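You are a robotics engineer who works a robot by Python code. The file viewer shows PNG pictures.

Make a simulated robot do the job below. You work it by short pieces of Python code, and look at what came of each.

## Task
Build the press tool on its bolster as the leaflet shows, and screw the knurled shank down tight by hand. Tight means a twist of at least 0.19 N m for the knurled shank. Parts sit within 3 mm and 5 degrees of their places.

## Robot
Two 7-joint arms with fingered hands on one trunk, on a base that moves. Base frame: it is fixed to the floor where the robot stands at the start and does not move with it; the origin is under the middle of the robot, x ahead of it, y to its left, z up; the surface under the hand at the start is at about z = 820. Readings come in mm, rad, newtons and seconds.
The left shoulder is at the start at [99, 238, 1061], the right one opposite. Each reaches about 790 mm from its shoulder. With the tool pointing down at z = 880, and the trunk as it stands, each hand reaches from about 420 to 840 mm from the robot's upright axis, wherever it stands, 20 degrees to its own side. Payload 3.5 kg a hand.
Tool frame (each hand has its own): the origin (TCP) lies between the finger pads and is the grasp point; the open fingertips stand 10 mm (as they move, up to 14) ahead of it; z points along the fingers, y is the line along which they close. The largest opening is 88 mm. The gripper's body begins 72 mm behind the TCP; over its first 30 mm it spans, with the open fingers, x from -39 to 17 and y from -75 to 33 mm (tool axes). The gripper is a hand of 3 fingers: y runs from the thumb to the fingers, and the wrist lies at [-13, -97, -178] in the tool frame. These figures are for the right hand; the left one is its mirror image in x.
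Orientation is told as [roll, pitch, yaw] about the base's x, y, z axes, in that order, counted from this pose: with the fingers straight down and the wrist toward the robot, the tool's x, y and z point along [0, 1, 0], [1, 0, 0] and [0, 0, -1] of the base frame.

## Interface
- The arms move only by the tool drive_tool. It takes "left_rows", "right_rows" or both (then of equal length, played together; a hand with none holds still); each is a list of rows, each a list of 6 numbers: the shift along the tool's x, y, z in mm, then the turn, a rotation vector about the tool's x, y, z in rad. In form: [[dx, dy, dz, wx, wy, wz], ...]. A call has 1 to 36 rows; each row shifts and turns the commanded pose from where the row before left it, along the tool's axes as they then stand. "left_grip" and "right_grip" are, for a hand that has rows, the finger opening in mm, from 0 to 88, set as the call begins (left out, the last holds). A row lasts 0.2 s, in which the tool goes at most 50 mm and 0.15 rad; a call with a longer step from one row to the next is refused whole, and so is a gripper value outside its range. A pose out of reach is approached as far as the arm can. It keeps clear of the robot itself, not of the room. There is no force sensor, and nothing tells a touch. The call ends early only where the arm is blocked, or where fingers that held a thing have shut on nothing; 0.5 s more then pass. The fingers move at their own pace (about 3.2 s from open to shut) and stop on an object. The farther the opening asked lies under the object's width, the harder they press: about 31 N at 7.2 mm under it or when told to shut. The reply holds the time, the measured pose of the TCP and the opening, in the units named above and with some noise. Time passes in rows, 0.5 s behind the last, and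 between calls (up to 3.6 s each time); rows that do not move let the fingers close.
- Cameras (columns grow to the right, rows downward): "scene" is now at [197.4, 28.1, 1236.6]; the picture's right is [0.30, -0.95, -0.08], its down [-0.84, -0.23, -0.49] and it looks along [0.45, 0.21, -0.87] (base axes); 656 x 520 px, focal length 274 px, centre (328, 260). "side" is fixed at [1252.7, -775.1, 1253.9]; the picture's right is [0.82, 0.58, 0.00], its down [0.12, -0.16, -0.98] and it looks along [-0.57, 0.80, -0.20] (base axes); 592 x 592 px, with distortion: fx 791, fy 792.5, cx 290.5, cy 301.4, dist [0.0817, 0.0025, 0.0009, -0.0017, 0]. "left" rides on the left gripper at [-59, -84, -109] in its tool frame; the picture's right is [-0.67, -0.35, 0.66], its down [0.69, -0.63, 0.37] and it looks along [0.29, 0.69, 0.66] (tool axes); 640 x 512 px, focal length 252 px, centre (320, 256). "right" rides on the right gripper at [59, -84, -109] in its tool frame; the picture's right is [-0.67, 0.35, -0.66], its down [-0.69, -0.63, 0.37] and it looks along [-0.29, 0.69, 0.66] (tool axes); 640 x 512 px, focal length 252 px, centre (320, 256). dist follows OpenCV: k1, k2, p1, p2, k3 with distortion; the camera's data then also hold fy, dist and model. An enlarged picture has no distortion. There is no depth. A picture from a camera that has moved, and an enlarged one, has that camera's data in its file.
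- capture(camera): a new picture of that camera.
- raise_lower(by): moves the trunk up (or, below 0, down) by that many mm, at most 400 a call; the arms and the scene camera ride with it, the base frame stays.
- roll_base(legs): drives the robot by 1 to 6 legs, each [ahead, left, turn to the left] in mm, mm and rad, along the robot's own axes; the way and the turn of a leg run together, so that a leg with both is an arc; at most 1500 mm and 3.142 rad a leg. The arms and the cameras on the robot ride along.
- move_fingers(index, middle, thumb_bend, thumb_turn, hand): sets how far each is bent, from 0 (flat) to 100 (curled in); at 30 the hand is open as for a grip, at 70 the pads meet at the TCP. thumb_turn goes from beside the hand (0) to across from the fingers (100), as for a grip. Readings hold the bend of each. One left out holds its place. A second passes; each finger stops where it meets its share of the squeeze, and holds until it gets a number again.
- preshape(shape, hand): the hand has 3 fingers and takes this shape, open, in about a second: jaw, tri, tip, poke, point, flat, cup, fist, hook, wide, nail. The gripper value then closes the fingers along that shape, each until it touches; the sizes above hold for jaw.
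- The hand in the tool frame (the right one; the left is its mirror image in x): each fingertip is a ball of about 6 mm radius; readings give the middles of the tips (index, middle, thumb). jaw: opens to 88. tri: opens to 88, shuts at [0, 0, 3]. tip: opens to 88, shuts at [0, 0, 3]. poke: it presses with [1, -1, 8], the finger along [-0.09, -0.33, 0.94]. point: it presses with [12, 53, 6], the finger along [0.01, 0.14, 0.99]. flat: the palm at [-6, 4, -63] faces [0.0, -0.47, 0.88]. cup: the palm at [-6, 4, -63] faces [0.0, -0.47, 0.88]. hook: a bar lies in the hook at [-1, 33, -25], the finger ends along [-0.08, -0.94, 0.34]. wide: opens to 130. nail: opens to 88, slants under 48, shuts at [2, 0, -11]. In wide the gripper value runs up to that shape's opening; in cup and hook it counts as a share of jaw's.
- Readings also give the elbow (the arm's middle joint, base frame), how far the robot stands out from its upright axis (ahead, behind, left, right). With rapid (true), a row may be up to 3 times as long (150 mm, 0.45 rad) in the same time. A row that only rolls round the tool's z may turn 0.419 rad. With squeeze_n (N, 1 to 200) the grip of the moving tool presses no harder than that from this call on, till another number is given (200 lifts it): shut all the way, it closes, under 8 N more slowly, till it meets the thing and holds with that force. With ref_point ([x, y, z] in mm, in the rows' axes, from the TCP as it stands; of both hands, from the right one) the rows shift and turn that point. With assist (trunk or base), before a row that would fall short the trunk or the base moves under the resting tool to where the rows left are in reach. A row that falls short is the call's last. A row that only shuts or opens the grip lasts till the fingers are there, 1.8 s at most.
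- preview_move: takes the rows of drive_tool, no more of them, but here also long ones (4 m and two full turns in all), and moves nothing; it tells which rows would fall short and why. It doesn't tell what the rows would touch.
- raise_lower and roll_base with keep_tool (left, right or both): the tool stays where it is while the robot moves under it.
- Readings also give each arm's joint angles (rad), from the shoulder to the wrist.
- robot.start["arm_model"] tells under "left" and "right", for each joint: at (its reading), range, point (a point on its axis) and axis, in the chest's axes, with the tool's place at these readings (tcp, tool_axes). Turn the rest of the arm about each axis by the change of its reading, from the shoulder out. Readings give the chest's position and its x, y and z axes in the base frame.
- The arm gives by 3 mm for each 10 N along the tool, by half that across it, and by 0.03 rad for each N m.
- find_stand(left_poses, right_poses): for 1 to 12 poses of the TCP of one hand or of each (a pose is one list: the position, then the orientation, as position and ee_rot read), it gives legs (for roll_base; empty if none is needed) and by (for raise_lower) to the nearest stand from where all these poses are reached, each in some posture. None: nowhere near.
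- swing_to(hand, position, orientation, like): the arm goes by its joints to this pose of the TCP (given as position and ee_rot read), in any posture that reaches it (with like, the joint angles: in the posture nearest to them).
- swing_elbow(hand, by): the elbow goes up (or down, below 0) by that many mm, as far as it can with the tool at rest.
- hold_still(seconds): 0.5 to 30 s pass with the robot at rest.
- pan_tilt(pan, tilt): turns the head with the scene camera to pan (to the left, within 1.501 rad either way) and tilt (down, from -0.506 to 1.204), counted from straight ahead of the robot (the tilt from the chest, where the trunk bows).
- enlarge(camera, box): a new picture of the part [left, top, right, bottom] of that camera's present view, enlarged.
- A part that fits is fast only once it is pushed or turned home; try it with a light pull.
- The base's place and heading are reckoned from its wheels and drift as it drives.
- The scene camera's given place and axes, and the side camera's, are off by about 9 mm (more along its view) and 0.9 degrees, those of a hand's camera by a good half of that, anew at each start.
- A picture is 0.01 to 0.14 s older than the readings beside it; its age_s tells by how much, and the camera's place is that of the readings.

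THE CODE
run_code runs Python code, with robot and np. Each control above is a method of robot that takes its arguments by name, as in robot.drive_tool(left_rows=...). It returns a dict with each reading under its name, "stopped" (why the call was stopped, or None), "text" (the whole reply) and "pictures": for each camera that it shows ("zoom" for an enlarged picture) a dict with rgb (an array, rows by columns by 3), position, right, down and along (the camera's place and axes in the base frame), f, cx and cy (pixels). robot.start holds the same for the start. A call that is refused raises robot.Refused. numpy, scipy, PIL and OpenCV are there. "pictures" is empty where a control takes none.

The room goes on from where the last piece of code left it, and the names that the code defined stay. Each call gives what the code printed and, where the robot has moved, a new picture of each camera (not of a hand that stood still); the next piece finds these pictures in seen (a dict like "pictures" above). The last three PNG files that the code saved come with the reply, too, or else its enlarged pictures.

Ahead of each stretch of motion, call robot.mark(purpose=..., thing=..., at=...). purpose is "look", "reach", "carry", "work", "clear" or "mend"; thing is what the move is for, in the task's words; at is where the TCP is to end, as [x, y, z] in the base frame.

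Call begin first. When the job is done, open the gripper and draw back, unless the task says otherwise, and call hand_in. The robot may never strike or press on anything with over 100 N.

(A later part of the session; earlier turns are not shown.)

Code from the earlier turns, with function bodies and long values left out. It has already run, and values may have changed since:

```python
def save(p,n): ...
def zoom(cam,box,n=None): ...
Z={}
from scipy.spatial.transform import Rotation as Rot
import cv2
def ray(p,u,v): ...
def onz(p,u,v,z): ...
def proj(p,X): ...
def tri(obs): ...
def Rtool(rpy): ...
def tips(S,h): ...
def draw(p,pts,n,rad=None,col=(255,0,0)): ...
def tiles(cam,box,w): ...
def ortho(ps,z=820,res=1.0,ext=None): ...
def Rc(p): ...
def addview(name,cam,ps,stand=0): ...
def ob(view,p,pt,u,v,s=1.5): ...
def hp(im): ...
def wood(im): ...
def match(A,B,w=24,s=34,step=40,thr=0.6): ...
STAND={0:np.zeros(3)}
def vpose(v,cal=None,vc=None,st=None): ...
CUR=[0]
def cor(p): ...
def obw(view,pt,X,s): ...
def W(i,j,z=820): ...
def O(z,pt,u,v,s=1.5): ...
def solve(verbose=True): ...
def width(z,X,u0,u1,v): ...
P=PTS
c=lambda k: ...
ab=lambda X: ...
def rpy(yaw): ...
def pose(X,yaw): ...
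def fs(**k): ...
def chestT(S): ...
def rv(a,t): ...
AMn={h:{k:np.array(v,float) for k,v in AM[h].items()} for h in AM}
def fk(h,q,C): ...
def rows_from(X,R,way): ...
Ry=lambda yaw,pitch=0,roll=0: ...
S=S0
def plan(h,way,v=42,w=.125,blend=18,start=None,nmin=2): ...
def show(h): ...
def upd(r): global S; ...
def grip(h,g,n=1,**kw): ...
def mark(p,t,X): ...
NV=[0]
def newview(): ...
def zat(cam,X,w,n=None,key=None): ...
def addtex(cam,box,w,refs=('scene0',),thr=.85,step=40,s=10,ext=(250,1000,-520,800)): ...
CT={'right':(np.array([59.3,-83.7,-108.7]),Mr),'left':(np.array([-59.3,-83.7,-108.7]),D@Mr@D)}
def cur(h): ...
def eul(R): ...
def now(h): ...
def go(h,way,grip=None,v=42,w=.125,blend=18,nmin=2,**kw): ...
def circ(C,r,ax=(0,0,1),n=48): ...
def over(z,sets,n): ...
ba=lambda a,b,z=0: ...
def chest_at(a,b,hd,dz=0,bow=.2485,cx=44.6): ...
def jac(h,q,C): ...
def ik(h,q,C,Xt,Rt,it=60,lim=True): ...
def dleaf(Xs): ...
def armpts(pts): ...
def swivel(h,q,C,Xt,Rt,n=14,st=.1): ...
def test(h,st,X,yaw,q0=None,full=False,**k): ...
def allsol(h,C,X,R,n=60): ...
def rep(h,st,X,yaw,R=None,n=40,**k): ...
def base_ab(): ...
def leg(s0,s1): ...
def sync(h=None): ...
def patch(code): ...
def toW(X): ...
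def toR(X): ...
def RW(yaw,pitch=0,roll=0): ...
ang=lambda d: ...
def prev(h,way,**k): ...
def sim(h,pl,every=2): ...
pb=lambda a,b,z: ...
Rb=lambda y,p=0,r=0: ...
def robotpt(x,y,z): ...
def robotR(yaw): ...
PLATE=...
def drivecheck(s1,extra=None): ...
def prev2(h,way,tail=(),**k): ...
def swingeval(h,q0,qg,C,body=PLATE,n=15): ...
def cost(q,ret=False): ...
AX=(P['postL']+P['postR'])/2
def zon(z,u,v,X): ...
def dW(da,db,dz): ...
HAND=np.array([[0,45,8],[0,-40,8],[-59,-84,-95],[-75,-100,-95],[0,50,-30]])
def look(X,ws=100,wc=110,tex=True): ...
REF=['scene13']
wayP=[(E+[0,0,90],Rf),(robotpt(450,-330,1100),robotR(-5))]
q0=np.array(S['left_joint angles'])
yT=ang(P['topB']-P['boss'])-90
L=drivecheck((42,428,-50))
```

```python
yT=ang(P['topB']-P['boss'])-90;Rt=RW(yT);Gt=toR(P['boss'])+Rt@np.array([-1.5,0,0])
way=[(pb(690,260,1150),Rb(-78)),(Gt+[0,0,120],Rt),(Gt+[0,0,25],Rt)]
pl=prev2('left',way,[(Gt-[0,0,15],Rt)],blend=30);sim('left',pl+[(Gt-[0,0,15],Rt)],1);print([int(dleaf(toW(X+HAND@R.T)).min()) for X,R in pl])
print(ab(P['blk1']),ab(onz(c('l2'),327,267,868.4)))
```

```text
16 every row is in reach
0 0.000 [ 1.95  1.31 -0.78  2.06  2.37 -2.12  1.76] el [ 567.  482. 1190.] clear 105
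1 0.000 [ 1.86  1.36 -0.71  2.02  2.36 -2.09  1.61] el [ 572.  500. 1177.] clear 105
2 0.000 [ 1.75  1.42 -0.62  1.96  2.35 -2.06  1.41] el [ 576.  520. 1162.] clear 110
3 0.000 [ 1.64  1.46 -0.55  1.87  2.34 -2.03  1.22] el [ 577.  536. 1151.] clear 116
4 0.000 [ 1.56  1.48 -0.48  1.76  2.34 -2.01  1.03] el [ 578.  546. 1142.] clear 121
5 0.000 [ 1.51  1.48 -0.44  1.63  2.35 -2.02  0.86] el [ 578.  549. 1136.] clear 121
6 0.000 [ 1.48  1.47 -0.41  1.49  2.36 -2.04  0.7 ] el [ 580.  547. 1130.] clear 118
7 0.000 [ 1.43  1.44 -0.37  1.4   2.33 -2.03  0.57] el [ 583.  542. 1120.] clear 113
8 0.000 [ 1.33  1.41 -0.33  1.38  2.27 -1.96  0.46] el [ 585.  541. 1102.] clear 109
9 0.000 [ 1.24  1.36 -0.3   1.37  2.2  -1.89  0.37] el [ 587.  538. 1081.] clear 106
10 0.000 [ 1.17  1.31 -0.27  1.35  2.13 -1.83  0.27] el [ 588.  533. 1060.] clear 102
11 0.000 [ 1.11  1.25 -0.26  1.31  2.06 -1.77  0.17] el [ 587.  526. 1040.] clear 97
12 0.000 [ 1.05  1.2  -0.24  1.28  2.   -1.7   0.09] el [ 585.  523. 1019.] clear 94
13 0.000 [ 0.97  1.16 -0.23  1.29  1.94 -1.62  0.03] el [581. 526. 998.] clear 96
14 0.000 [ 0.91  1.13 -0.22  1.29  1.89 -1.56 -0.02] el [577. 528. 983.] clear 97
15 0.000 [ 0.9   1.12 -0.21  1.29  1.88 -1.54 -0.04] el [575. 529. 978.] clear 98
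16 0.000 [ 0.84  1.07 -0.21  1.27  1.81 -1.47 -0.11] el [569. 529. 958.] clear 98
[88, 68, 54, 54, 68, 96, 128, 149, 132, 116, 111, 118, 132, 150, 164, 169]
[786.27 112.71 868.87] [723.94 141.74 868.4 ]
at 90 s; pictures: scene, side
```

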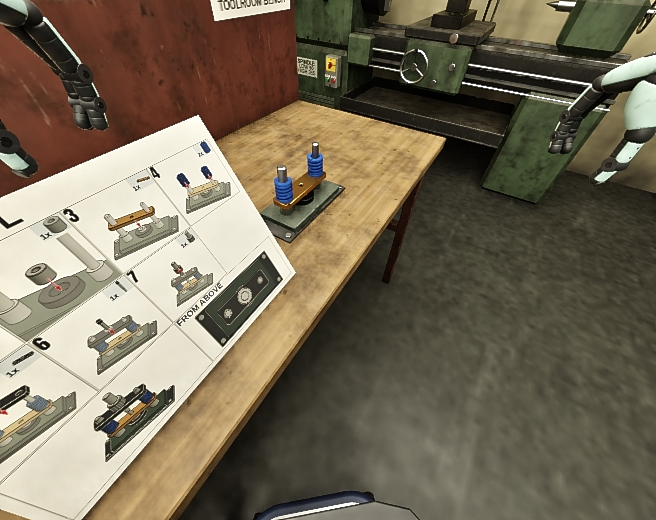

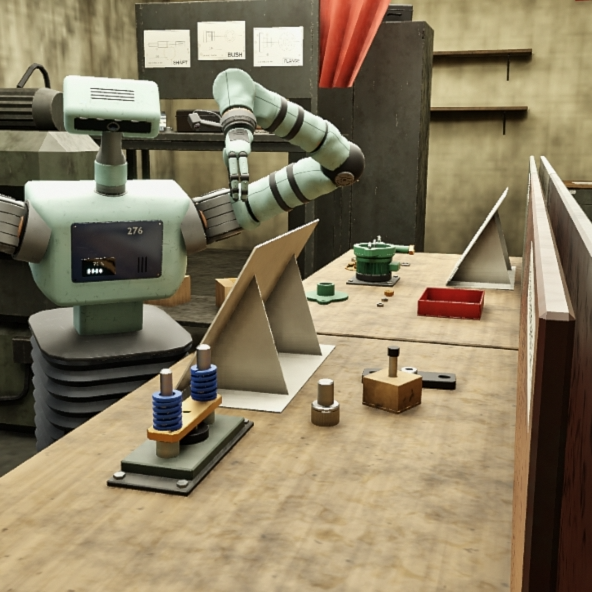

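```python
go('left',way,blend=30,v=40)
X,R,pts,_=fk('left',S['left_joint angles'],chestT(S));print(dleaf(toW(armpts(pts))).min())
newview();zat('left',P['boss'],300,'a.png');zat('side',P['boss']+[0,0,10],110,'b.png');
```

```text
16 rows; cmd [656.87 483.42 872.61] [  0.     0.   -63.49]
stopped None t 93.3 left [656.0, 484.3, 872.8] [ -0.11   0.29 -63.43] gap 58.9 
 tips [[-5.2, 35.3, 4.5], [9.0, 35.3, 3.0], [0.2, -35.3, 2.7]] bend [44.0, 43.0, 44.0, 99.0] 
 q [0.881, 1.14, -0.213, 1.314, 1.892, -1.541, -0.026] elbow [383.0, 716.2, 982.7] chest [-41.1, 405.1, 1067.2] base [-85.4, 426.5, -0.513]
99.68842563939864
at 93 s; pictures: scene, left, side, a.png, b.png
```

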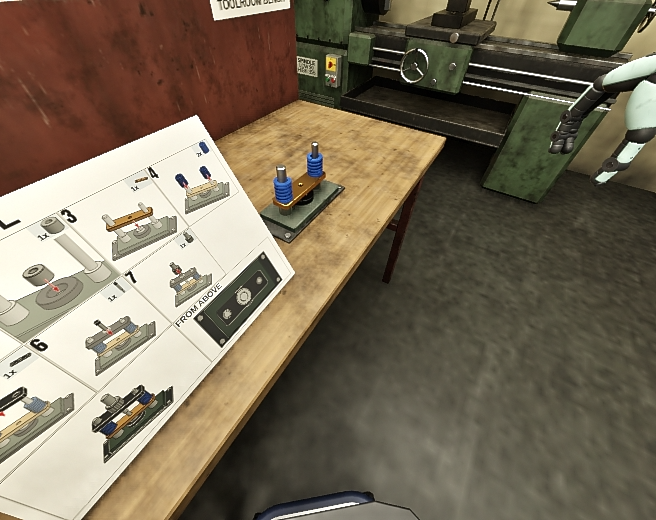

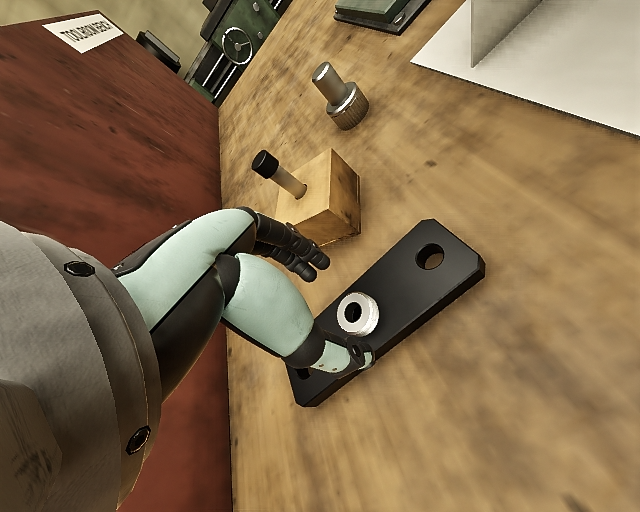

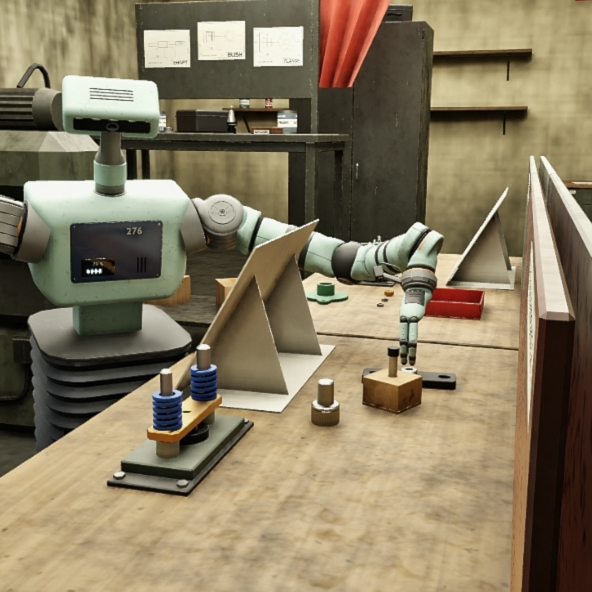

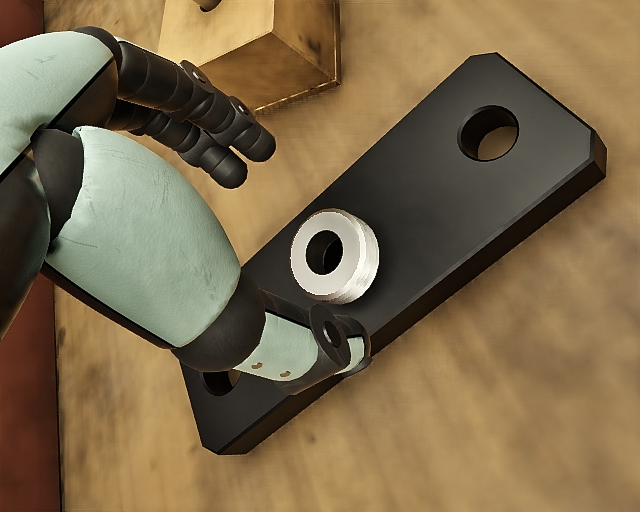

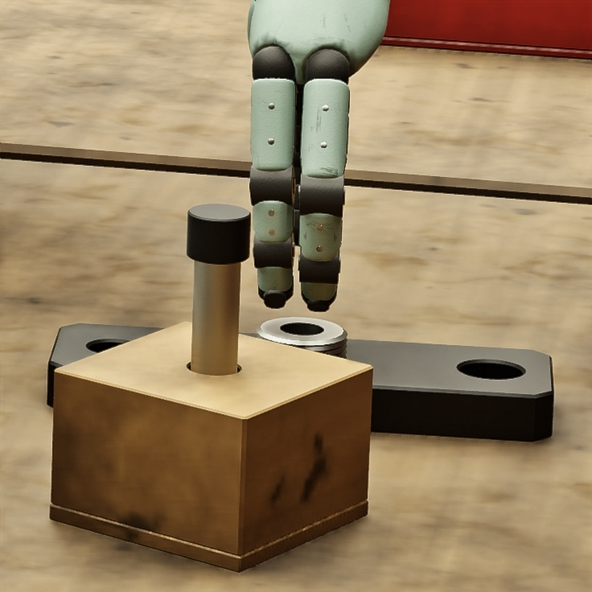

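```python
def leafcheck():
    p=zoom('side',[160,205,350,420]);a=Z['d6']['rgb'].mean(-1).astype(np.float32);b=p['rgb'].mean(-1).astype(np.float32)
    for (u,v) in [(367,560),(510,392),(385,515)]:
        r=cv2.matchTemplate(b[v-26:v+26,u-26:u+26],a[v-18:v+18,u-18:u+18],cv2.TM_CCOEFF_NORMED);_,m,_,l=cv2.minMaxLoc(r);print('leaflet shift px',np.array(l)-8,round(m,2))
leafcheck()
X,R=now('left');b=onz(c('left'),324,252,P['boss'][2]);s=onz(c('left'),488.5,133,P['topB'][2]);print(R.T@(toR(b)-X),R.T@(toR(s)-X),ang(b-s)-90,yT,b-P['boss'])
print(Rtool(S['left_ee_rot']).T@(toR(P['boss'])-S['left_position']))
Gg=Gt.copy();Gg[2]=832
way=[(Gg+[0,0,90],Rt),(pb(720,260,1030),Rb(-80)),(pb(680,270,1165),Rb(-72)),(robotpt(440,150,1160),robotR(-12))]
pl=prev2('left',[(Gg,Rt)],plan('left',way,start=(Gg,Rt),v=34,blend=22),v=14);pl2=plan('left',way,start=(Gg,Rt),v=34,blend=22);sim('left',pl+pl2);print([int(dleaf(toW(X+PLATE@R.T)).min()) for X,R in pl2])
```

```text
leaflet shift px [0 0] 1.0
leaflet shift px [0 0] 0.98
leaflet shift px [0 0] 1.0
now left [654.21 483.16 873.68] [ -0.08   0.3  -63.4 ]
[ 2.31  1.96 26.06] [-59.66   1.93  36.54] -64.70962924925013 -64.72009271089382 [-1.18 -1.52  0.  ]
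[ 1.93  1.31 25.18]
5 every row is in reach
0 0.001 [ 0.88  1.12 -0.22  1.29  1.88 -1.53 -0.05] el [574. 529. 978.] clear 97
2 0.001 [ 0.85  1.09 -0.21  1.28  1.84 -1.49 -0.09] el [571. 530. 966.] clear 97
4 0.000 [ 0.83  1.07 -0.21  1.27  1.82 -1.46 -0.12] el [568. 529. 959.] clear 97
6 0.000 [ 0.88  1.12 -0.21  1.29  1.87 -1.52 -0.06] el [574. 529. 975.] clear 97
8 0.000 [ 0.97  1.2  -0.22  1.32  1.97 -1.64  0.06] el [ 581.  531. 1008.] clear 99
10 0.000 [ 0.99  1.32 -0.21  1.42  2.09 -1.72  0.21] el [ 583.  553. 1040.] clear 115
12 0.000 [ 1.07  1.44 -0.21  1.47  2.2  -1.8   0.36] el [ 581.  568. 1075.] clear 127
14 0.000 [ 1.27  1.49 -0.3   1.48  2.29 -1.93  0.54] el [ 579.  564. 1109.] clear 128
16 0.000 [ 1.49  1.51 -0.4   1.49  2.36 -2.07  0.75] el [ 576.  555. 1137.] clear 125
18 0.000 [ 1.56  1.52 -0.46  1.68  2.37 -2.06  0.99] el [ 574.  554. 1147.] clear 127
20 0.000 [ 1.68  1.48 -0.55  1.85  2.38 -2.07  1.27] el [ 574.  539. 1159.] clear 121
22 0.000 [ 1.84  1.4  -0.67  1.98  2.4  -2.12  1.55] el [ 571.  510. 1177.] clear 111
24 0.000 [ 2.    1.3  -0.79  2.04  2.42 -2.16  1.8 ] el [ 563.  476. 1199.] clear 109
25 0.001 [ 2.02  1.28 -0.81  2.05  2.42 -2.16  1.83] el [ 561.  471. 1203.] clear 110
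[185, 173, 157, 139, 120, 106, 99, 101, 84, 72, 73, 76, 69, 67, 65, 65, 64, 64, 64, 62, 64]
at 93 s; pictures: scene, side, 462_zoom.png
```

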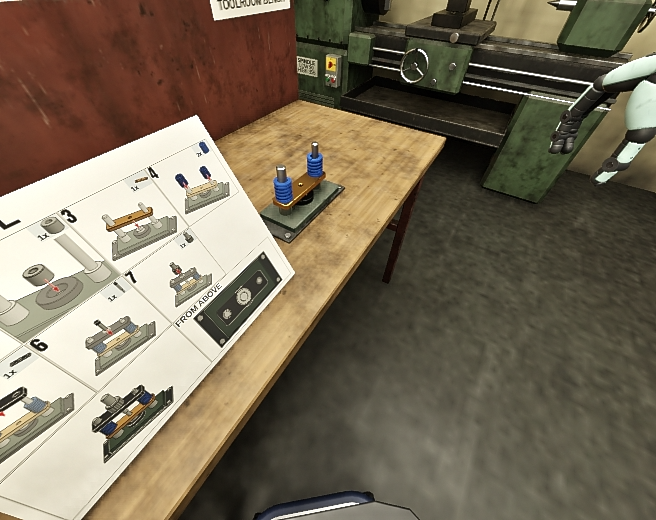

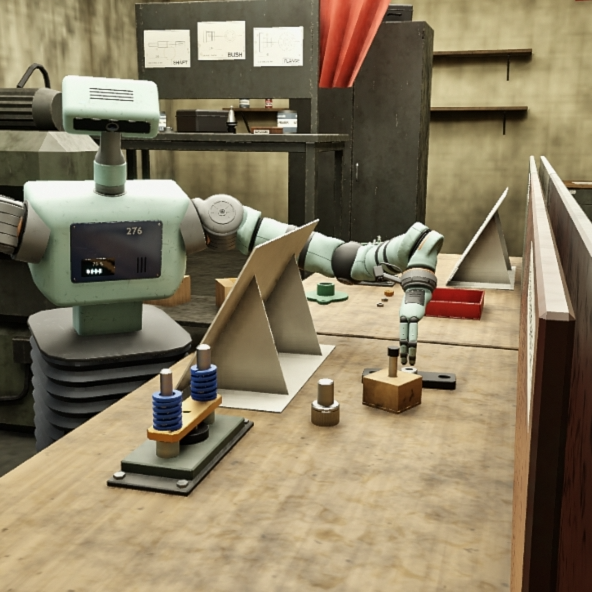

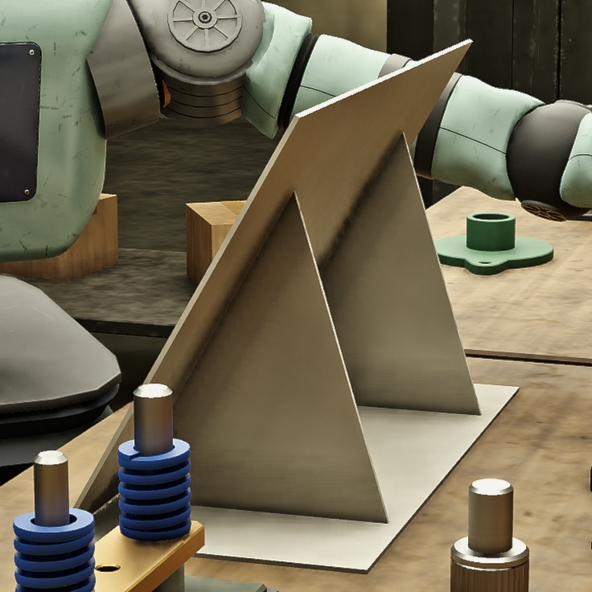

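```python
Gg=Gt+Rt@np.array([.3,1.2,0]);Gg[2]=832.3
go('left',[(Gg,Rt)],v=14)
grip('left',28,squeeze_n=30)
newview();Z['g0']=zoom('left',[230,180,490,410],'c.png');Z['g0'].update(cam='left',stand=CUR[0]);Sg=dict(S)
assert 30<S['left_finger_gap']<44
mark('carry','top plate',[536,-13,938])
go('left',[(Gg+[0,0,35],Rt)],v=12)
newview();zoom('left',[230,180,490,410],'a.png');zat('side',P['boss']+[0,0,25],110,'b.png');
```

```text
5 rows; cmd [657.67 482.48 832.3 ] [  0.     0.   -63.49]
stopped None t 94.9 left [656.5, 480.4, 833.9] [ -0.11   0.29 -63.43] gap 58.9 
 tips [[-5.2, 35.3, 4.5], [9.0, 35.3, 3.0], [0.2, -35.3, 2.7]] bend [44.0, 43.0, 44.0, 99.0] 
 q [0.833, 1.086, -0.215, 1.288, 1.827, -1.466, -0.094] elbow [377.8, 715.3, 960.8] chest [-41.1, 405.1, 1067.2] base [-85.4, 426.5, -0.513]
stopped None t 96.9 left [656.0, 480.4, 833.9] [ -0.06   0.29 -63.48] gap 38.1 
 tips [[-3.5, 27.7, 4.3], [9.2, 28.7, 4.0], [0.2, -28.7, 3.4]] bend [49.0, 49.0, 56.0, 100.0] 
 q [0.834, 1.086, -0.216, 1.288, 1.827, -1.47, -0.094] elbow [375.8, 713.5, 957.7] chest [-41.3, 405.4, 1067.1] base [-85.4, 426.5, -0.511]
5 rows; cmd [657.67 482.48 867.3 ] [  0.     0.   -63.49]
stopped None t 99.0 left [655.9, 480.7, 868.1] [ -0.23   0.34 -63.48] gap 37.2 
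 tips [[-4.4, 29.1, 3.8], [9.2, 28.7, 4.0], [0.6, -29.4, 3.7]] bend [49.0, 49.0, 56.0, 100.0] 
 q [0.88, 1.136, -0.22, 1.318, 1.885, -1.529, -0.024] elbow [382.5, 717.5, 980.3] chest [-40.8, 404.8, 1066.5] base [-85.4, 426.5, -0.513]
at 99 s; pictures: scene, left, side, c.png, a.png, b.png
```

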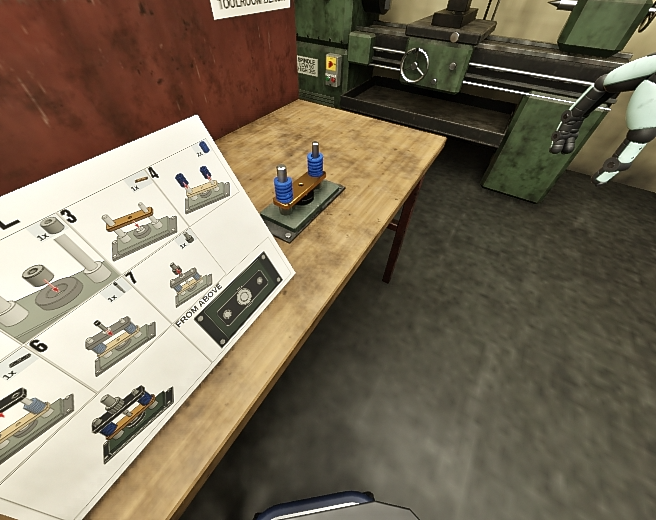

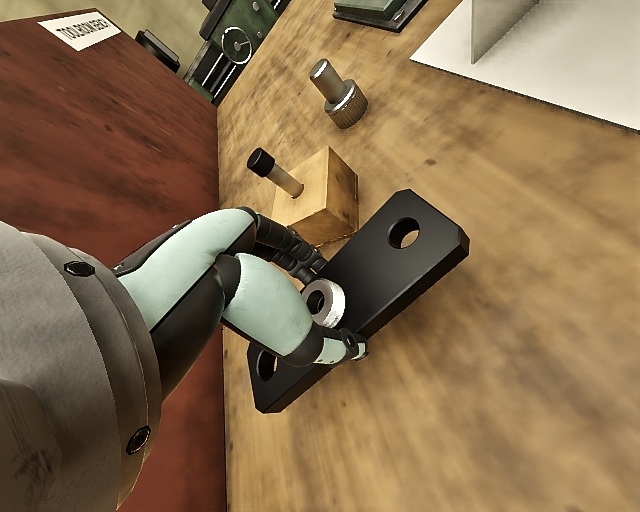

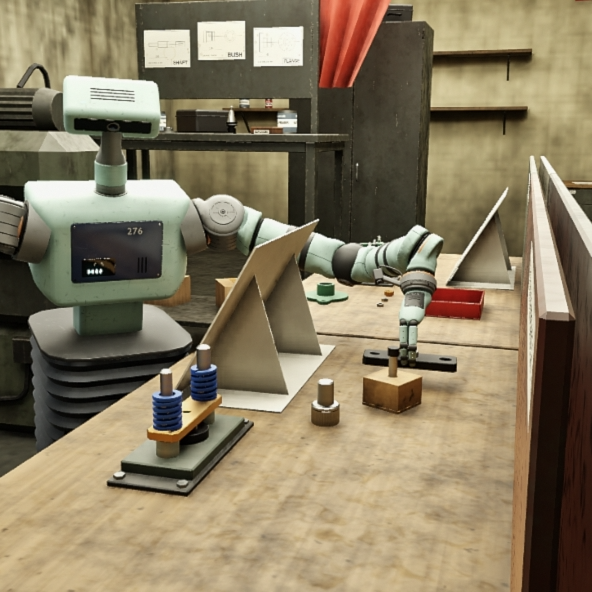

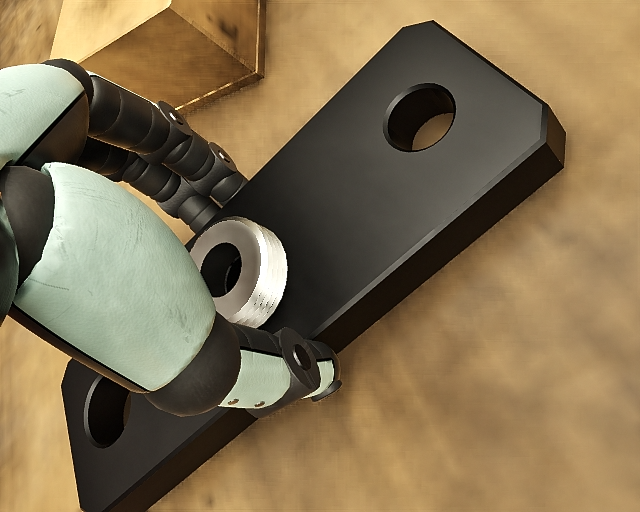

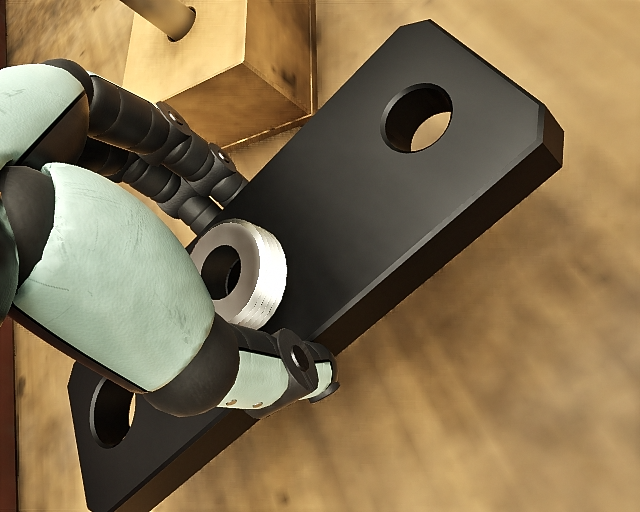

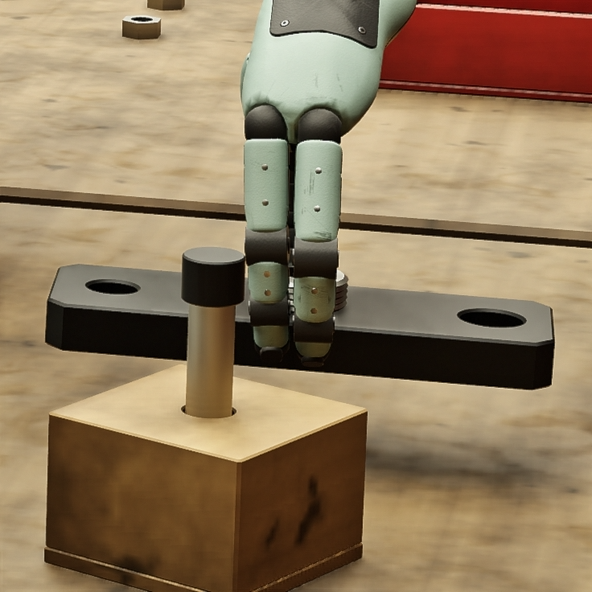

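```python
def yawrange(h,st,X,q0,y0):
    C=chest_at(*st);q,e,pts=ik(h,q0,C,X,Ry(y0+19.5))
    if e>2e-3: return None
    out=[]
    for sg in(1,-1):
        qq=q.copy();y=y0;cl=999
        while abs(y-y0)<260:
            q2,e,pts=ik(h,qq,C,X,Ry(y+sg*6+19.5),it=8,lim=False);rg=AMn[h]['range']
            if e>2e-3 or (q2<rg[:,0]).any() or (q2>rg[:,1]).any() or dleaf(armpts(pts)).min()<95:break
            qq=q2;y+=sg*6
        out.append((y,qq.round(1).tolist(),int(pts[3,2])))
    return out
XS=np.r_[AX[:2],962]
for st in [(50,-222,16),(48,-130,25),(48,-90,16),(0,-222,0),(50,-300,0),(0,-130,25)]:
    o=allsol('right',chest_at(*st),XS,Ry(30+19.5),30)
    for br in (True,False):
        oo=[s for s in o if (s[0][5]>0)==br and s[0][0]>0]
        if oo:
            s=min(oo,key=lambda s:abs(s[1][3,2]-1160));print(st,br,s[0],yawrange('right',st,XS,s[0],30))
print('punch')
for st in [(48,-160,22),(48,-130,25),(48,-90,16)]:
    for y in (20,40): 
        q,e,pts=ik('right',[1.72,.72,-1.3,1.2,-2.3,1.2,-2.7],chest_at(*st),np.r_[P['punch'][:2],912],Ry(y+19.5));print(st,y,q,round(e,3),ab(pts[3]).round(),dleaf(armpts(pts)).min().round())
```

```text
(50, -222, 16) True [ 2.    1.2  -1.42  2.37 -2.37  1.54 -2.11] [(72, [1.9, 1.3, -1.3, 2.3, -1.8, 1.0, -3.0], 1154), (-120, [2.0, 0.7, -1.4, 1.6, -2.3, 2.8, -0.7], 1143)]
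(50, -222, 16) False [ 1.68  1.12 -1.05  2.37  1.76 -1.84  1.97] [(150, [1.5, 0.9, -0.8, 1.7, 2.8, -2.1, -0.4], 1043), (-12, [2.1, 0.9, -1.5, 2.2, 2.1, -2.2, 3.0], 1205)]
(0, -222, 0) True [ 1.97  0.8  -1.37  1.92 -2.3   1.39 -2.38] [(54, [1.9, 0.8, -1.3, 1.9, -2.0, 1.2, -2.9], 1132), (-120, [2.2, 0.1, -1.8, 0.8, -2.2, 2.8, -1.3], 1163)]
(0, -222, 0) False [ 1.95  0.79 -1.34  1.92  1.63 -1.42  1.55] [(144, [1.8, 0.5, -1.0, 1.1, 2.8, -2.1, -0.7], 1085), (-48, [2.4, 0.4, -1.8, 1.5, 2.4, -1.9, 2.9], 1239)]
(50, -300, 0) True [ 2.21  0.58 -1.53  1.87 -2.22  1.31 -2.1 ] [(66, [2.1, 0.7, -1.4, 1.8, -1.9, 1.0, -2.9], 1165), (-114, [2.4, -0.1, -2.0, 0.6, -1.9, 2.8, -1.4], 1157)]
(50, -300, 0) False [ 1.98  0.54 -1.28  1.87  1.64 -1.61  1.8 ] [(156, [1.8, 0.2, -1.0, 1.0, 2.8, -2.2, -0.6], 1080), (-42, [2.4, 0.2, -1.7, 1.4, 2.4, -2.0, 3.0], 1231)]
(0, -130, 25) True [ 1.78  1.85 -1.33  2.49 -2.19  1.3  -2.4 ] [(54, [1.8, 1.9, -1.4, 2.4, -1.8, 1.0, -3.0], 1164), (-84, [2.0, 1.2, -1.5, 2.0, -2.6, 2.9, -1.4], 1173)]
(0, -130, 25) False [ 1.7   1.85 -1.25  2.49  1.69 -1.31  1.47] [(120, [1.7, 1.7, -1.3, 2.0, 2.8, -1.4, -0.7], 1147), (-24, [2.0, 1.5, -1.5, 2.4, 2.2, -2.2, 3.0], 1184)]
punch
(48, -160, 22) 20 [ 1.86  0.36 -1.34  0.68 -2.33  1.31 -2.65] 0.001 [ 496. -190. 1088.] 79.0
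(48, -160, 22) 40 [ 1.85  0.43 -1.38  0.71 -2.01  1.12 -3.  ] 0.012 [ 506. -209. 1091.] 105.0
(48, -130, 25) 20 [ 1.81  0.62 -1.36  1.03 -2.39  1.36 -2.53] 0.0 [ 530. -209. 1094.] 92.0
(48, -130, 25) 40 [ 1.76  0.67 -1.29  1.03 -2.19  1.19 -2.91] 0.0 [ 536. -228. 1085.] 116.0
(48, -90, 16) 20 [ 1.84  0.45 -1.34  0.89 -2.34  1.31 -2.63] 0.0 [ 500. -193. 1090.] 80.0
(48, -90, 16) 40 [ 1.85  0.5  -1.39  0.88 -2.    1.1  -3.  ] 0.009 [ 505. -208. 1095.] 105.0
at 99 s; pictures: none, as the robot has not moved
```

```python
way=[(Gg+[0,0,90],Rt),(pb(720,260,1030),Rb(-80)),(pb(680,270,1165),Rb(-72)),(robotpt(440,150,1160),robotR(-15))]
pl=prev2('left',way,v=32,blend=22)
go('left',way,v=32,blend=22)
L=drivecheck((40,-152,21.5))
zoom('left',[230,180,490,410],'a.png');
```

```text
21 every row is in reach
21 rows; cmd [ 371.58  341.24 1160.  ] [  0.     0.   -44.39]
stopped None t 103.7 left [370.4, 336.4, 1160.2] [  0.06   0.23 -44.58] gap 36.8 
 tips [[-6.0, 28.2, 4.1], [9.2, 28.7, 4.0], [0.6, -29.4, 3.7]] bend [49.0, 49.0, 56.0, 100.0] 
 q [2.025, 1.271, -0.799, 2.04, 2.424, -2.142, 1.777] elbow [389.9, 649.4, 1203.4] chest [-41.6, 405.0, 1066.2] base [-85.4, 426.5, -0.511]
[ 35. 426.] -50 {'leftarm': 108, 'lefthand': 65, 'rightarm': 527, 'righthand': 346} edge gap 52 leg 40
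[ -4. 360.] -41 {'leftarm': 131, 'lefthand': 67, 'rightarm': 506, 'righthand': 327} edge gap 83 leg 86
[-33. 289.] -32 {'leftarm': 156, 'lefthand': 71, 'rightarm': 485, 'righthand': 308} edge gap 109 leg 128
[-50. 213.] -23 {'leftarm': 190, 'lefthand': 77, 'rightarm': 463, 'righthand': 289} edge gap 128 leg 170
[-56. 136.] -14 {'leftarm': 229, 'lefthand': 85, 'rightarm': 439, 'righthand': 271} edge gap 136 leg 211
[-49.  60.] -5 {'leftarm': 270, 'lefthand': 94, 'rightarm': 415, 'righthand': 252} edge gap 137 leg 253
[-31. -15.] 4 {'leftarm': 290, 'lefthand': 105, 'rightarm': 392, 'righthand': 235} edge gap 120 leg 293
[ -1. -86.] 13 {'leftarm': 293, 'lefthand': 117, 'rightarm': 371, 'righthand': 218} edge gap 83 leg 332
[  40. -152.] 22 {'leftarm': 295, 'lefthand': 113, 'rightarm': 354, 'righthand': 206} edge gap 39 leg 370
hands at end [array([ 398.,  145., 1149.]), array([ 583., -293., 1090.])]
at 104 s; pictures: scene, left, side, a.png
```

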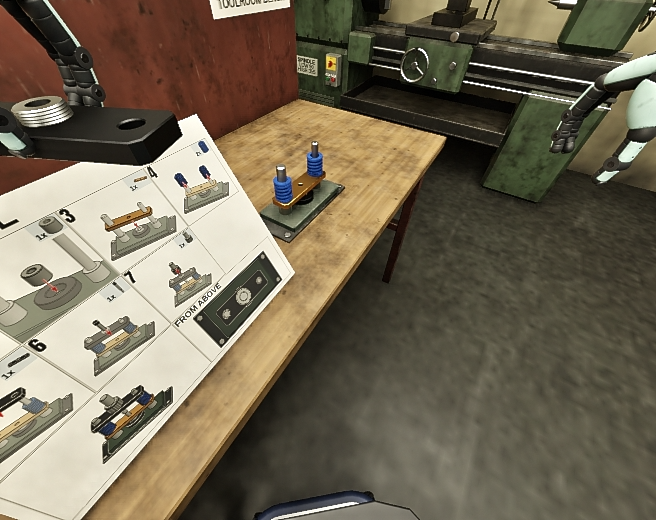

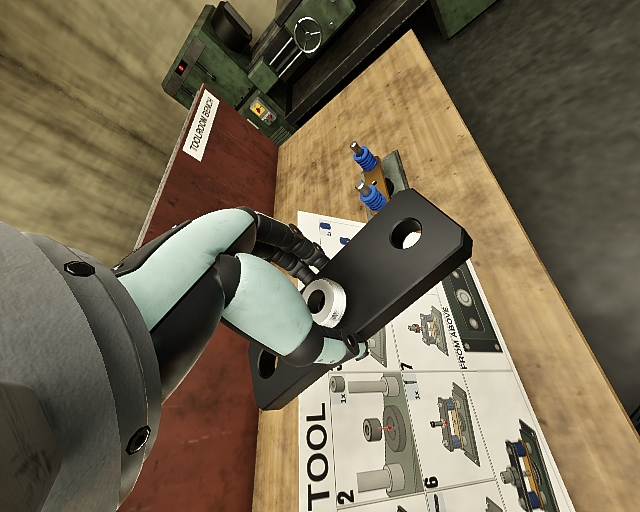

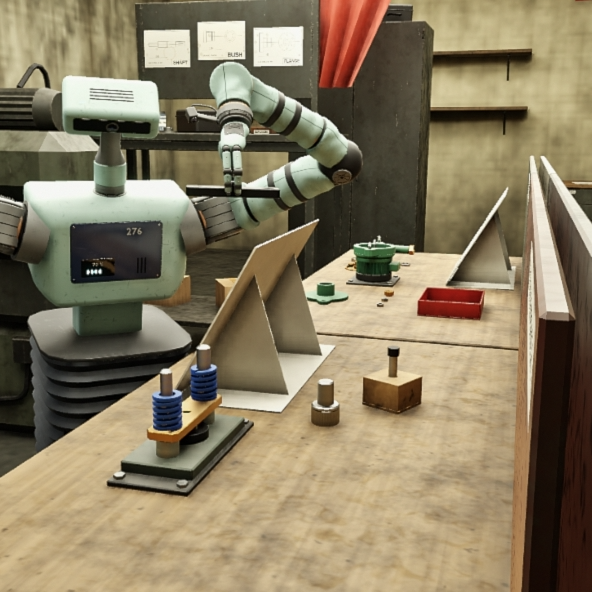

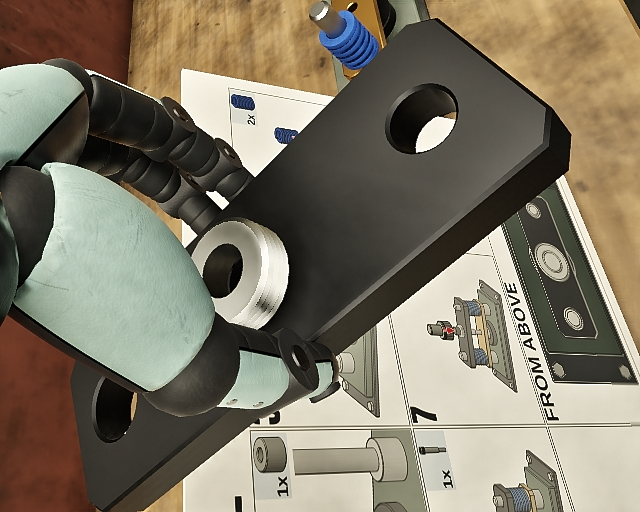

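```python
L=leg(base_ab(),(36,-153,21))
upd(robot.roll_base(legs=[L]));print(S['stopped'],S['robot x, y, heading'])
bx,by,t=S['robot x, y, heading'];dt=np.radians(21.8+19.5)-t
STAND[4]=np.r_[(ba(47,-151)-Rot.from_euler('z',dt).apply([bx,by,0]))[:2],dt];CUR[0]=4;sync();show('left')
newview()
addtex('scene',[200,150,656,450],170,refs=('scene0','scene13'),s=35,step=60);REF[0]='scene%d'%NV[0]
addtex('left',[400,0,640,256],240,refs=('scene13',),s=35,step=50)
solve(False);print(base_ab())
zoom('left',[230,180,490,410],'a.png');zat('scene',AX-[0,0,45],150,'b.png')
AX=(P['postL']+P['postR'])/2;yB=ang(P['postL']-P['postR'])-90
Rp=RW(yB);Hh=toR(AX)-Rp@np.array([2.,-1.2,0]);Hh[2]=980
way=[(pb(400,-60,1070),Rb(3)),(pb(450,-180,1020),Rp),(Hh+[0,0,25],Rp),(Hh,Rp)];tail=[(Hh-[0,0,z],Rp) for z in (20,42)]
pl=prev2('left',way,tail,v=30);print([int(dleaf(toW(X+PLATE@R.T)).min()) for X,R in pl]);sim('left',pl+tail,3)
```

```text
None [124.9, -115.3, 0.683]
stopped None t 107.6 left [375.5, 272.0, 1159.3] [ 0.17  0.34 24.47] gap 36.4 
 tips [[-5.5, 28.7, 4.0], [9.2, 28.7, 4.0], [0.6, -29.4, 3.7]] bend [49.0, 49.0, 55.0, 100.0] 
 q [2.032, 1.269, -0.806, 2.035, 2.426, -2.145, 1.784] elbow [88.3, 406.8, 1203.5] chest [161.3, -86.8, 1065.1] base [124.9, -115.3, 0.683]
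scene32 scene0 50 [-8.09 -5.99]
scene32 scene13 50 [-7.9  -6.23]
left32 scene13 20 [-7.33 -7.37]
table z 821.31 median res 0.20 1711
scene [-1.95  2.85  4.64] [ 1.22 -0.53  0.33]
side [ 3.65 -4.23 -0.6 ] [-0.56 -0.28 -0.49]
left [-5.4  -0.44 -8.23] [ 0.15 -0.03 -0.17]
right [ 1.02 -1.29  3.98] [-0.46  0.29 -0.14]
stand 1 [-6.5  -8.68] -1.1120096954846324
stand 2 [-20.28  -4.58] 0.9582715731199419
stand 3 [-32.95 -14.55] -1.2340363003326078
stand 4 [-41.7 -12.2] 1.435239606270179
outliers [('left0', 'leftt0', np.float64(3.2))] 13
[  39.61 -145.93   21.07]
17 every row is in reach
[111, 107, 102, 97, 94, 90, 85, 80, 71, 57, 53, 64, 83, 97, 105, 105, 105]
0 0.000 [ 2.02  1.25 -0.81  2.04  2.41 -2.14  1.79] el [ 173.  358. 1201.] clear 288
3 0.000 [ 2.1   1.08 -0.91  2.14  2.33 -2.09  2.01] el [ 217.  326. 1211.] clear 265
6 0.000 [ 2.17  0.83 -1.02  2.15  2.23 -2.05  2.22] el [ 268.  270. 1221.] clear 243
9 0.000 [ 2.2   0.56 -1.11  2.03  2.09 -2.02  2.31] el [ 311.  199. 1213.] clear 227
12 0.000 [ 2.18  0.29 -1.15  1.78  1.93 -1.99  2.25] el [ 340.  128. 1182.] clear 206
15 0.000 [ 2.07  0.15 -1.17  1.55  1.74 -1.92  2.08] el [ 352.  101. 1138.] clear 160
18 0.000 [ 1.98  0.13 -1.23  1.58  1.62 -1.87  2.1 ] el [ 357.  102. 1107.] clear 138
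at 108 s; pictures: scene, right, left, side, a.png, b.png
```

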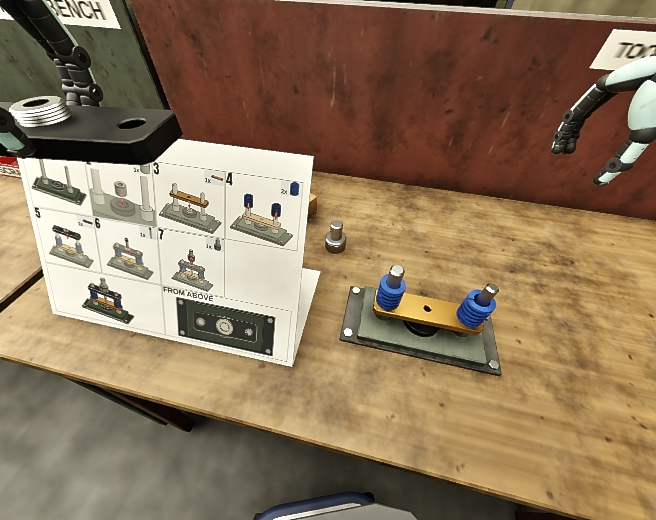

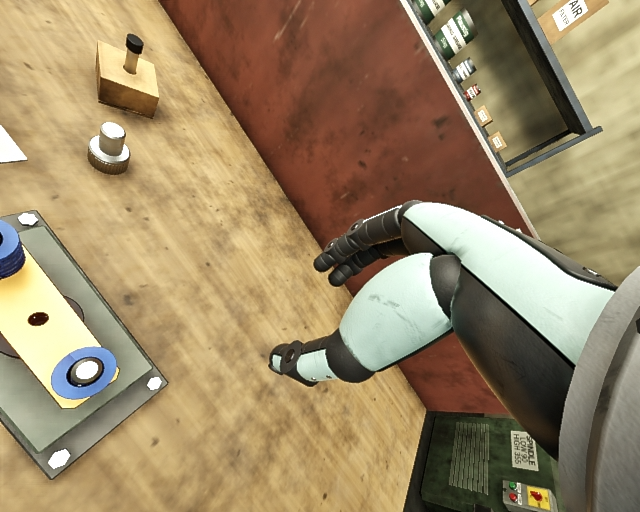

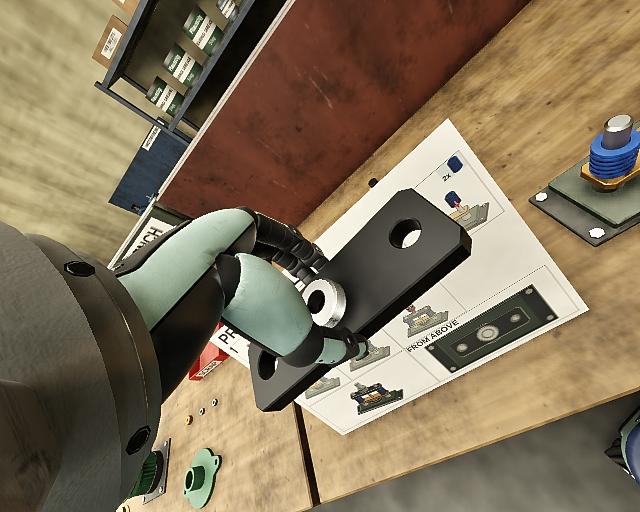

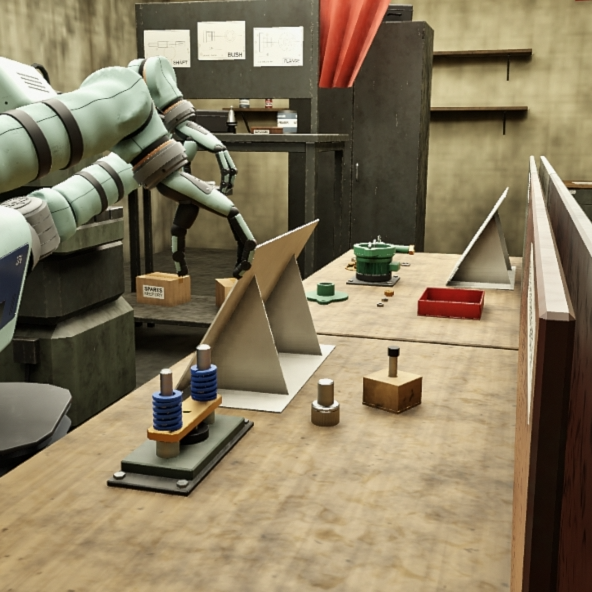

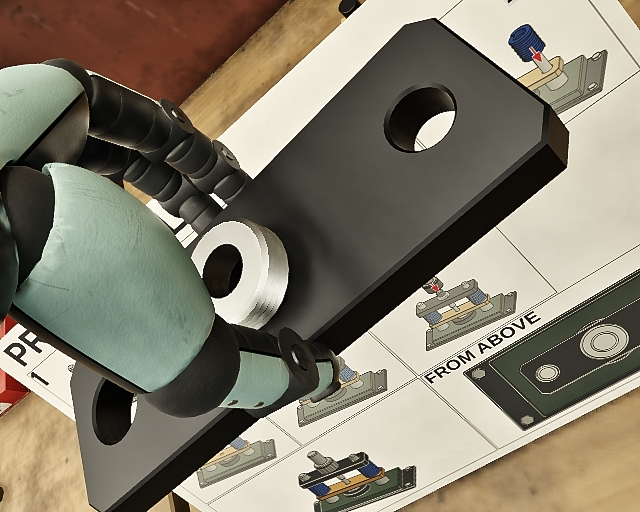

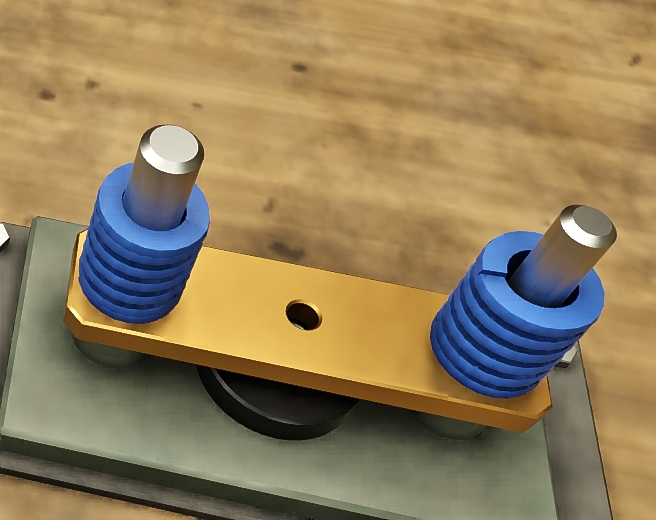

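```python
O('scene','postL',174,144,1);O('scene','postR',592.5,220.5,1);solve(False)
p=Z['g0'];R=Rc(p)@CT['left'][1].T;X=p['position']-R@CT['left'][0];ob_=R.T@(Rot.from_euler('z',-STAND[3][2]).apply(onz(cor(p),220.5,270,P['boss'][2])-np.r_[STAND[3][:2],0])-X);print(ob_)
AX=(P['postL']+P['postR'])/2;Rp=RW(yB);Hh=toR(AX)-Rp@ob_;Hh[2]=980
way=[(pb(395,-60,1070),Rb(3)),(pb(450,-185,1020),Rp),(Hh+[0,0,25],Rp),(Hh,Rp)]
go('left',way,v=30)
def look(X,ws=100,wc=110,tex=True):
    newview()
    if tex: addtex('scene',[270,360,656,490],200,refs=(REF[0],),s=10,step=50);solve(False)
    zat('side',X,ws,'a.png');zat('scene',X,wc,'c.png')
look(AX+[0,0,14],wc=190);addtex('left',[330,0,640,512],310,refs=('scene13',),s=10,step=50);zat('left',AX+[0,0,14],290,'b.png');
```

```text
table z 821.30 median res 0.20 1713
scene [-1.96  2.86  4.67] [ 1.22 -0.52  0.33]
side [ 3.68 -4.25 -0.61] [-0.56 -0.28 -0.49]
left [-5.39 -0.45 -8.22] [ 0.15 -0.03 -0.17]
right [ 1.02 -1.29  3.99] [-0.46  0.29 -0.14]
stand 1 [-6.5  -8.67] -1.1121397640645354
stand 2 [-20.28  -4.57] 0.9577865821527923
stand 3 [-32.95 -14.54] -1.2341381185737763
stand 4 [-41.73 -12.15] 1.4336928689492299
outliers [('left0', 'leftt0', np.float64(3.2))] 13
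[  3.83   0.29 -12.1 ]
17 rows; cmd [578.68 -19.22 980.  ] [ 0.    0.   18.02]
stopped None t 112.2 left [576.8, -19.6, 982.0] [-0.17 -0.17 18.16] gap 36.8 
 tips [[-5.8, 27.8, 4.7], [9.2, 28.7, 4.0], [-0.4, -30.1, 2.4]] bend [49.0, 49.0, 55.0, 100.0] 
 q [2.079, 0.157, -1.19, 1.576, 1.731, -1.909, 2.11] elbow [342.9, 218.7, 1143.7] chest [163.2, -89.0, 1066.5] base [124.8, -115.2, 0.683]
scene33 scene32 12 [0.61 0.21]
table z 821.30 median res 0.20 1737
scene [-1.95  2.87  4.72] [ 1.22 -0.53  0.33]
side [ 3.65 -4.25 -0.62] [-0.56 -0.27 -0.49]
left [-5.4  -0.43 -8.23] [ 0.15 -0.03 -0.17]
right [ 1.02 -1.29  3.98] [-0.46  0.29 -0.14]
stand 1 [-6.49 -8.68] -1.1121518328496722
stand 2 [-20.29  -4.57] 0.9577722742503562
stand 3 [-32.95 -14.54] -1.2340115786159818
stand 4 [-41.48 -12.14] 1.4358221258050217
outliers [('left0', 'leftt0', np.float64(3.2))] 14
left33 scene13 36 [0.48 0.87]
at 112 s; pictures: scene, left, side, a.png, c.png, b.png
```

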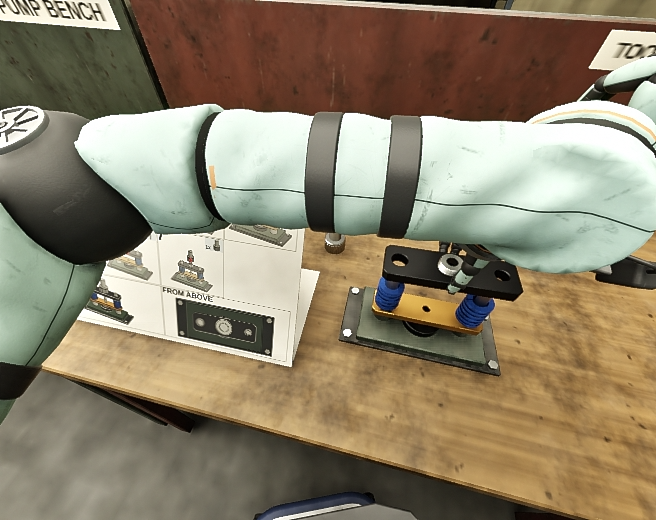

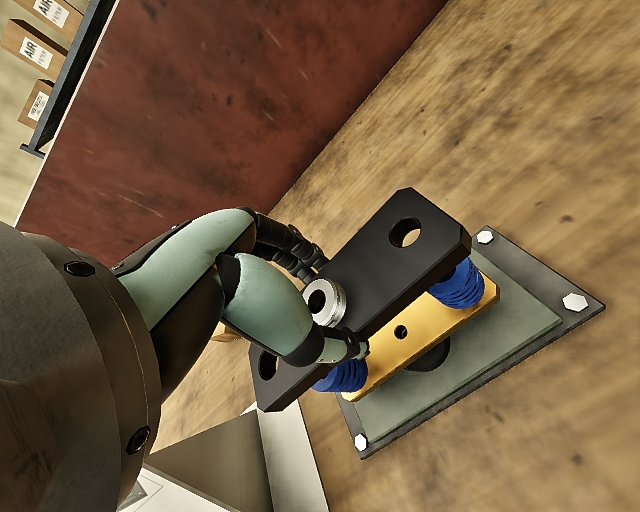

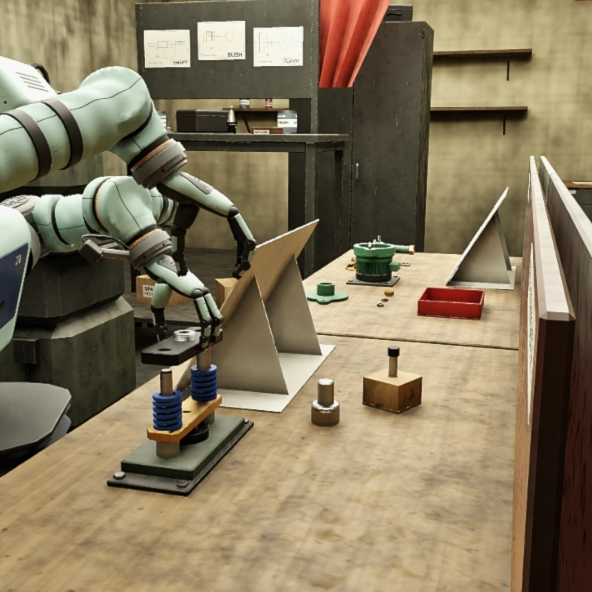

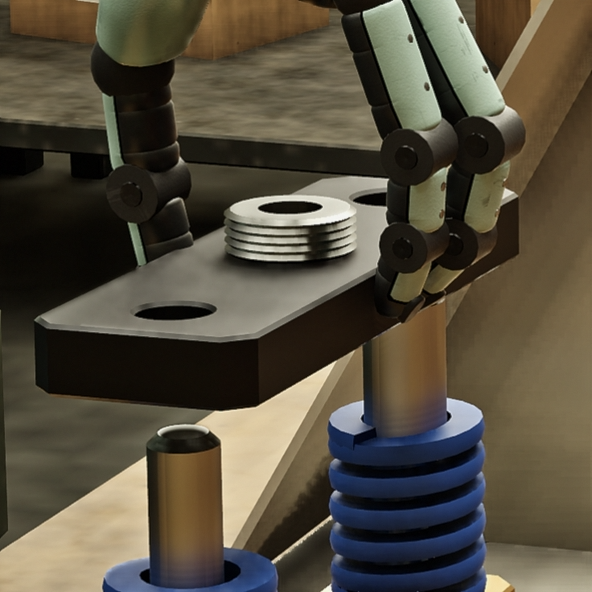

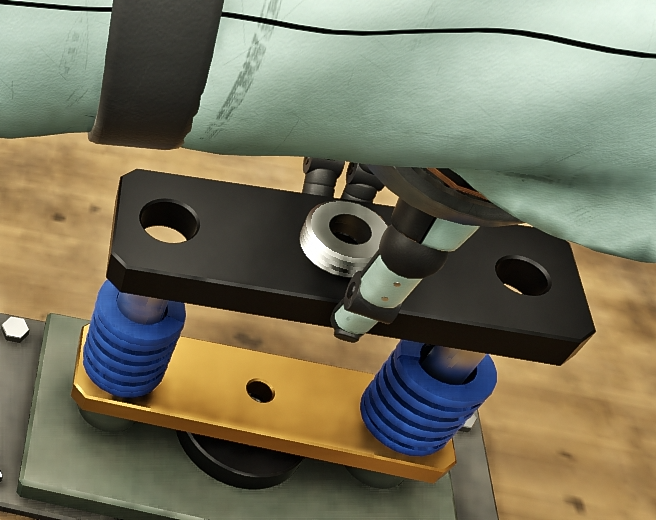

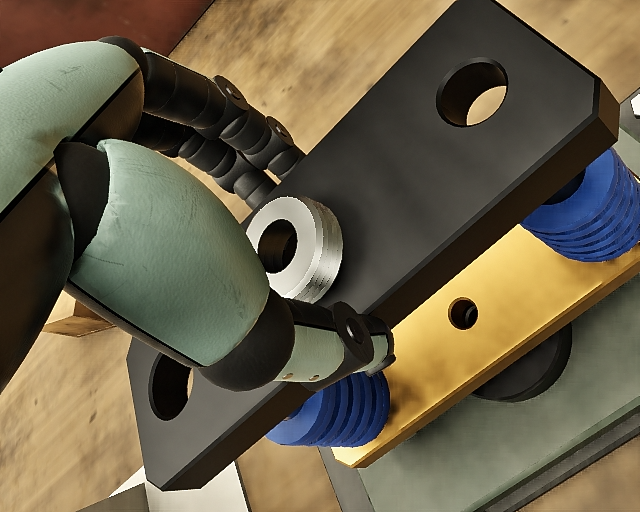

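```python
O('scene','b1',16,327,1);O('scene','tB',169.5,221,1);O('scene','tS',523.5,275.5,1);O('scene','tC',350,229,1)
O('side','tS',175.5,311,1);O('side','tC',290.5,207,1);O('side','tB',396,199,3);O('left','tS',472,92,1);O('left','tC',277.5,246,1)
O('scene','sC',260.5,391,1);O('left','sC',462.5,314,1);O('d9','sC',294,307,1)
solve(False)
for n,m in [('tB','postL'),('tS','postR')]: print(n,ab(P[n]-P[m]))
AX=(P['postL']+P['postR'])/2;print(ab(P['tC']-AX),np.linalg.norm(P['tB']-P['tS']),'stripper hole',ab(P['sC']-AX))
```

```text
table z 821.30 median res 0.20 1821
scene [-2.02  2.82  4.59] [ 1.2  -0.52  0.34]
side [ 3.2  -4.16 -0.64] [-0.55 -0.25 -0.49]
left [-5.57 -0.32 -8.01] [ 0.17 -0.01 -0.15]
right [ 0.99 -1.34  3.91] [-0.47  0.29 -0.13]
stand 1 [-6.5  -8.65] -1.1075323064398626
stand 2 [-20.28  -4.64] 0.9601683289904798
stand 3 [-33.05 -14.5 ] -1.227769008170446
stand 4 [-41.24 -11.65] 1.4151450165190633
outliers [('left0', 'leftt0', np.float64(3.2))] 14
tB [-1.64 -0.04 22.52]
tS [-1.51 -0.07 26.92]
[-1.82  0.42 35.11] 123.98269242482395 stripper hole [ -0.19   0.01 -76.83]
at 112 s; pictures: none, as the robot has not moved
```

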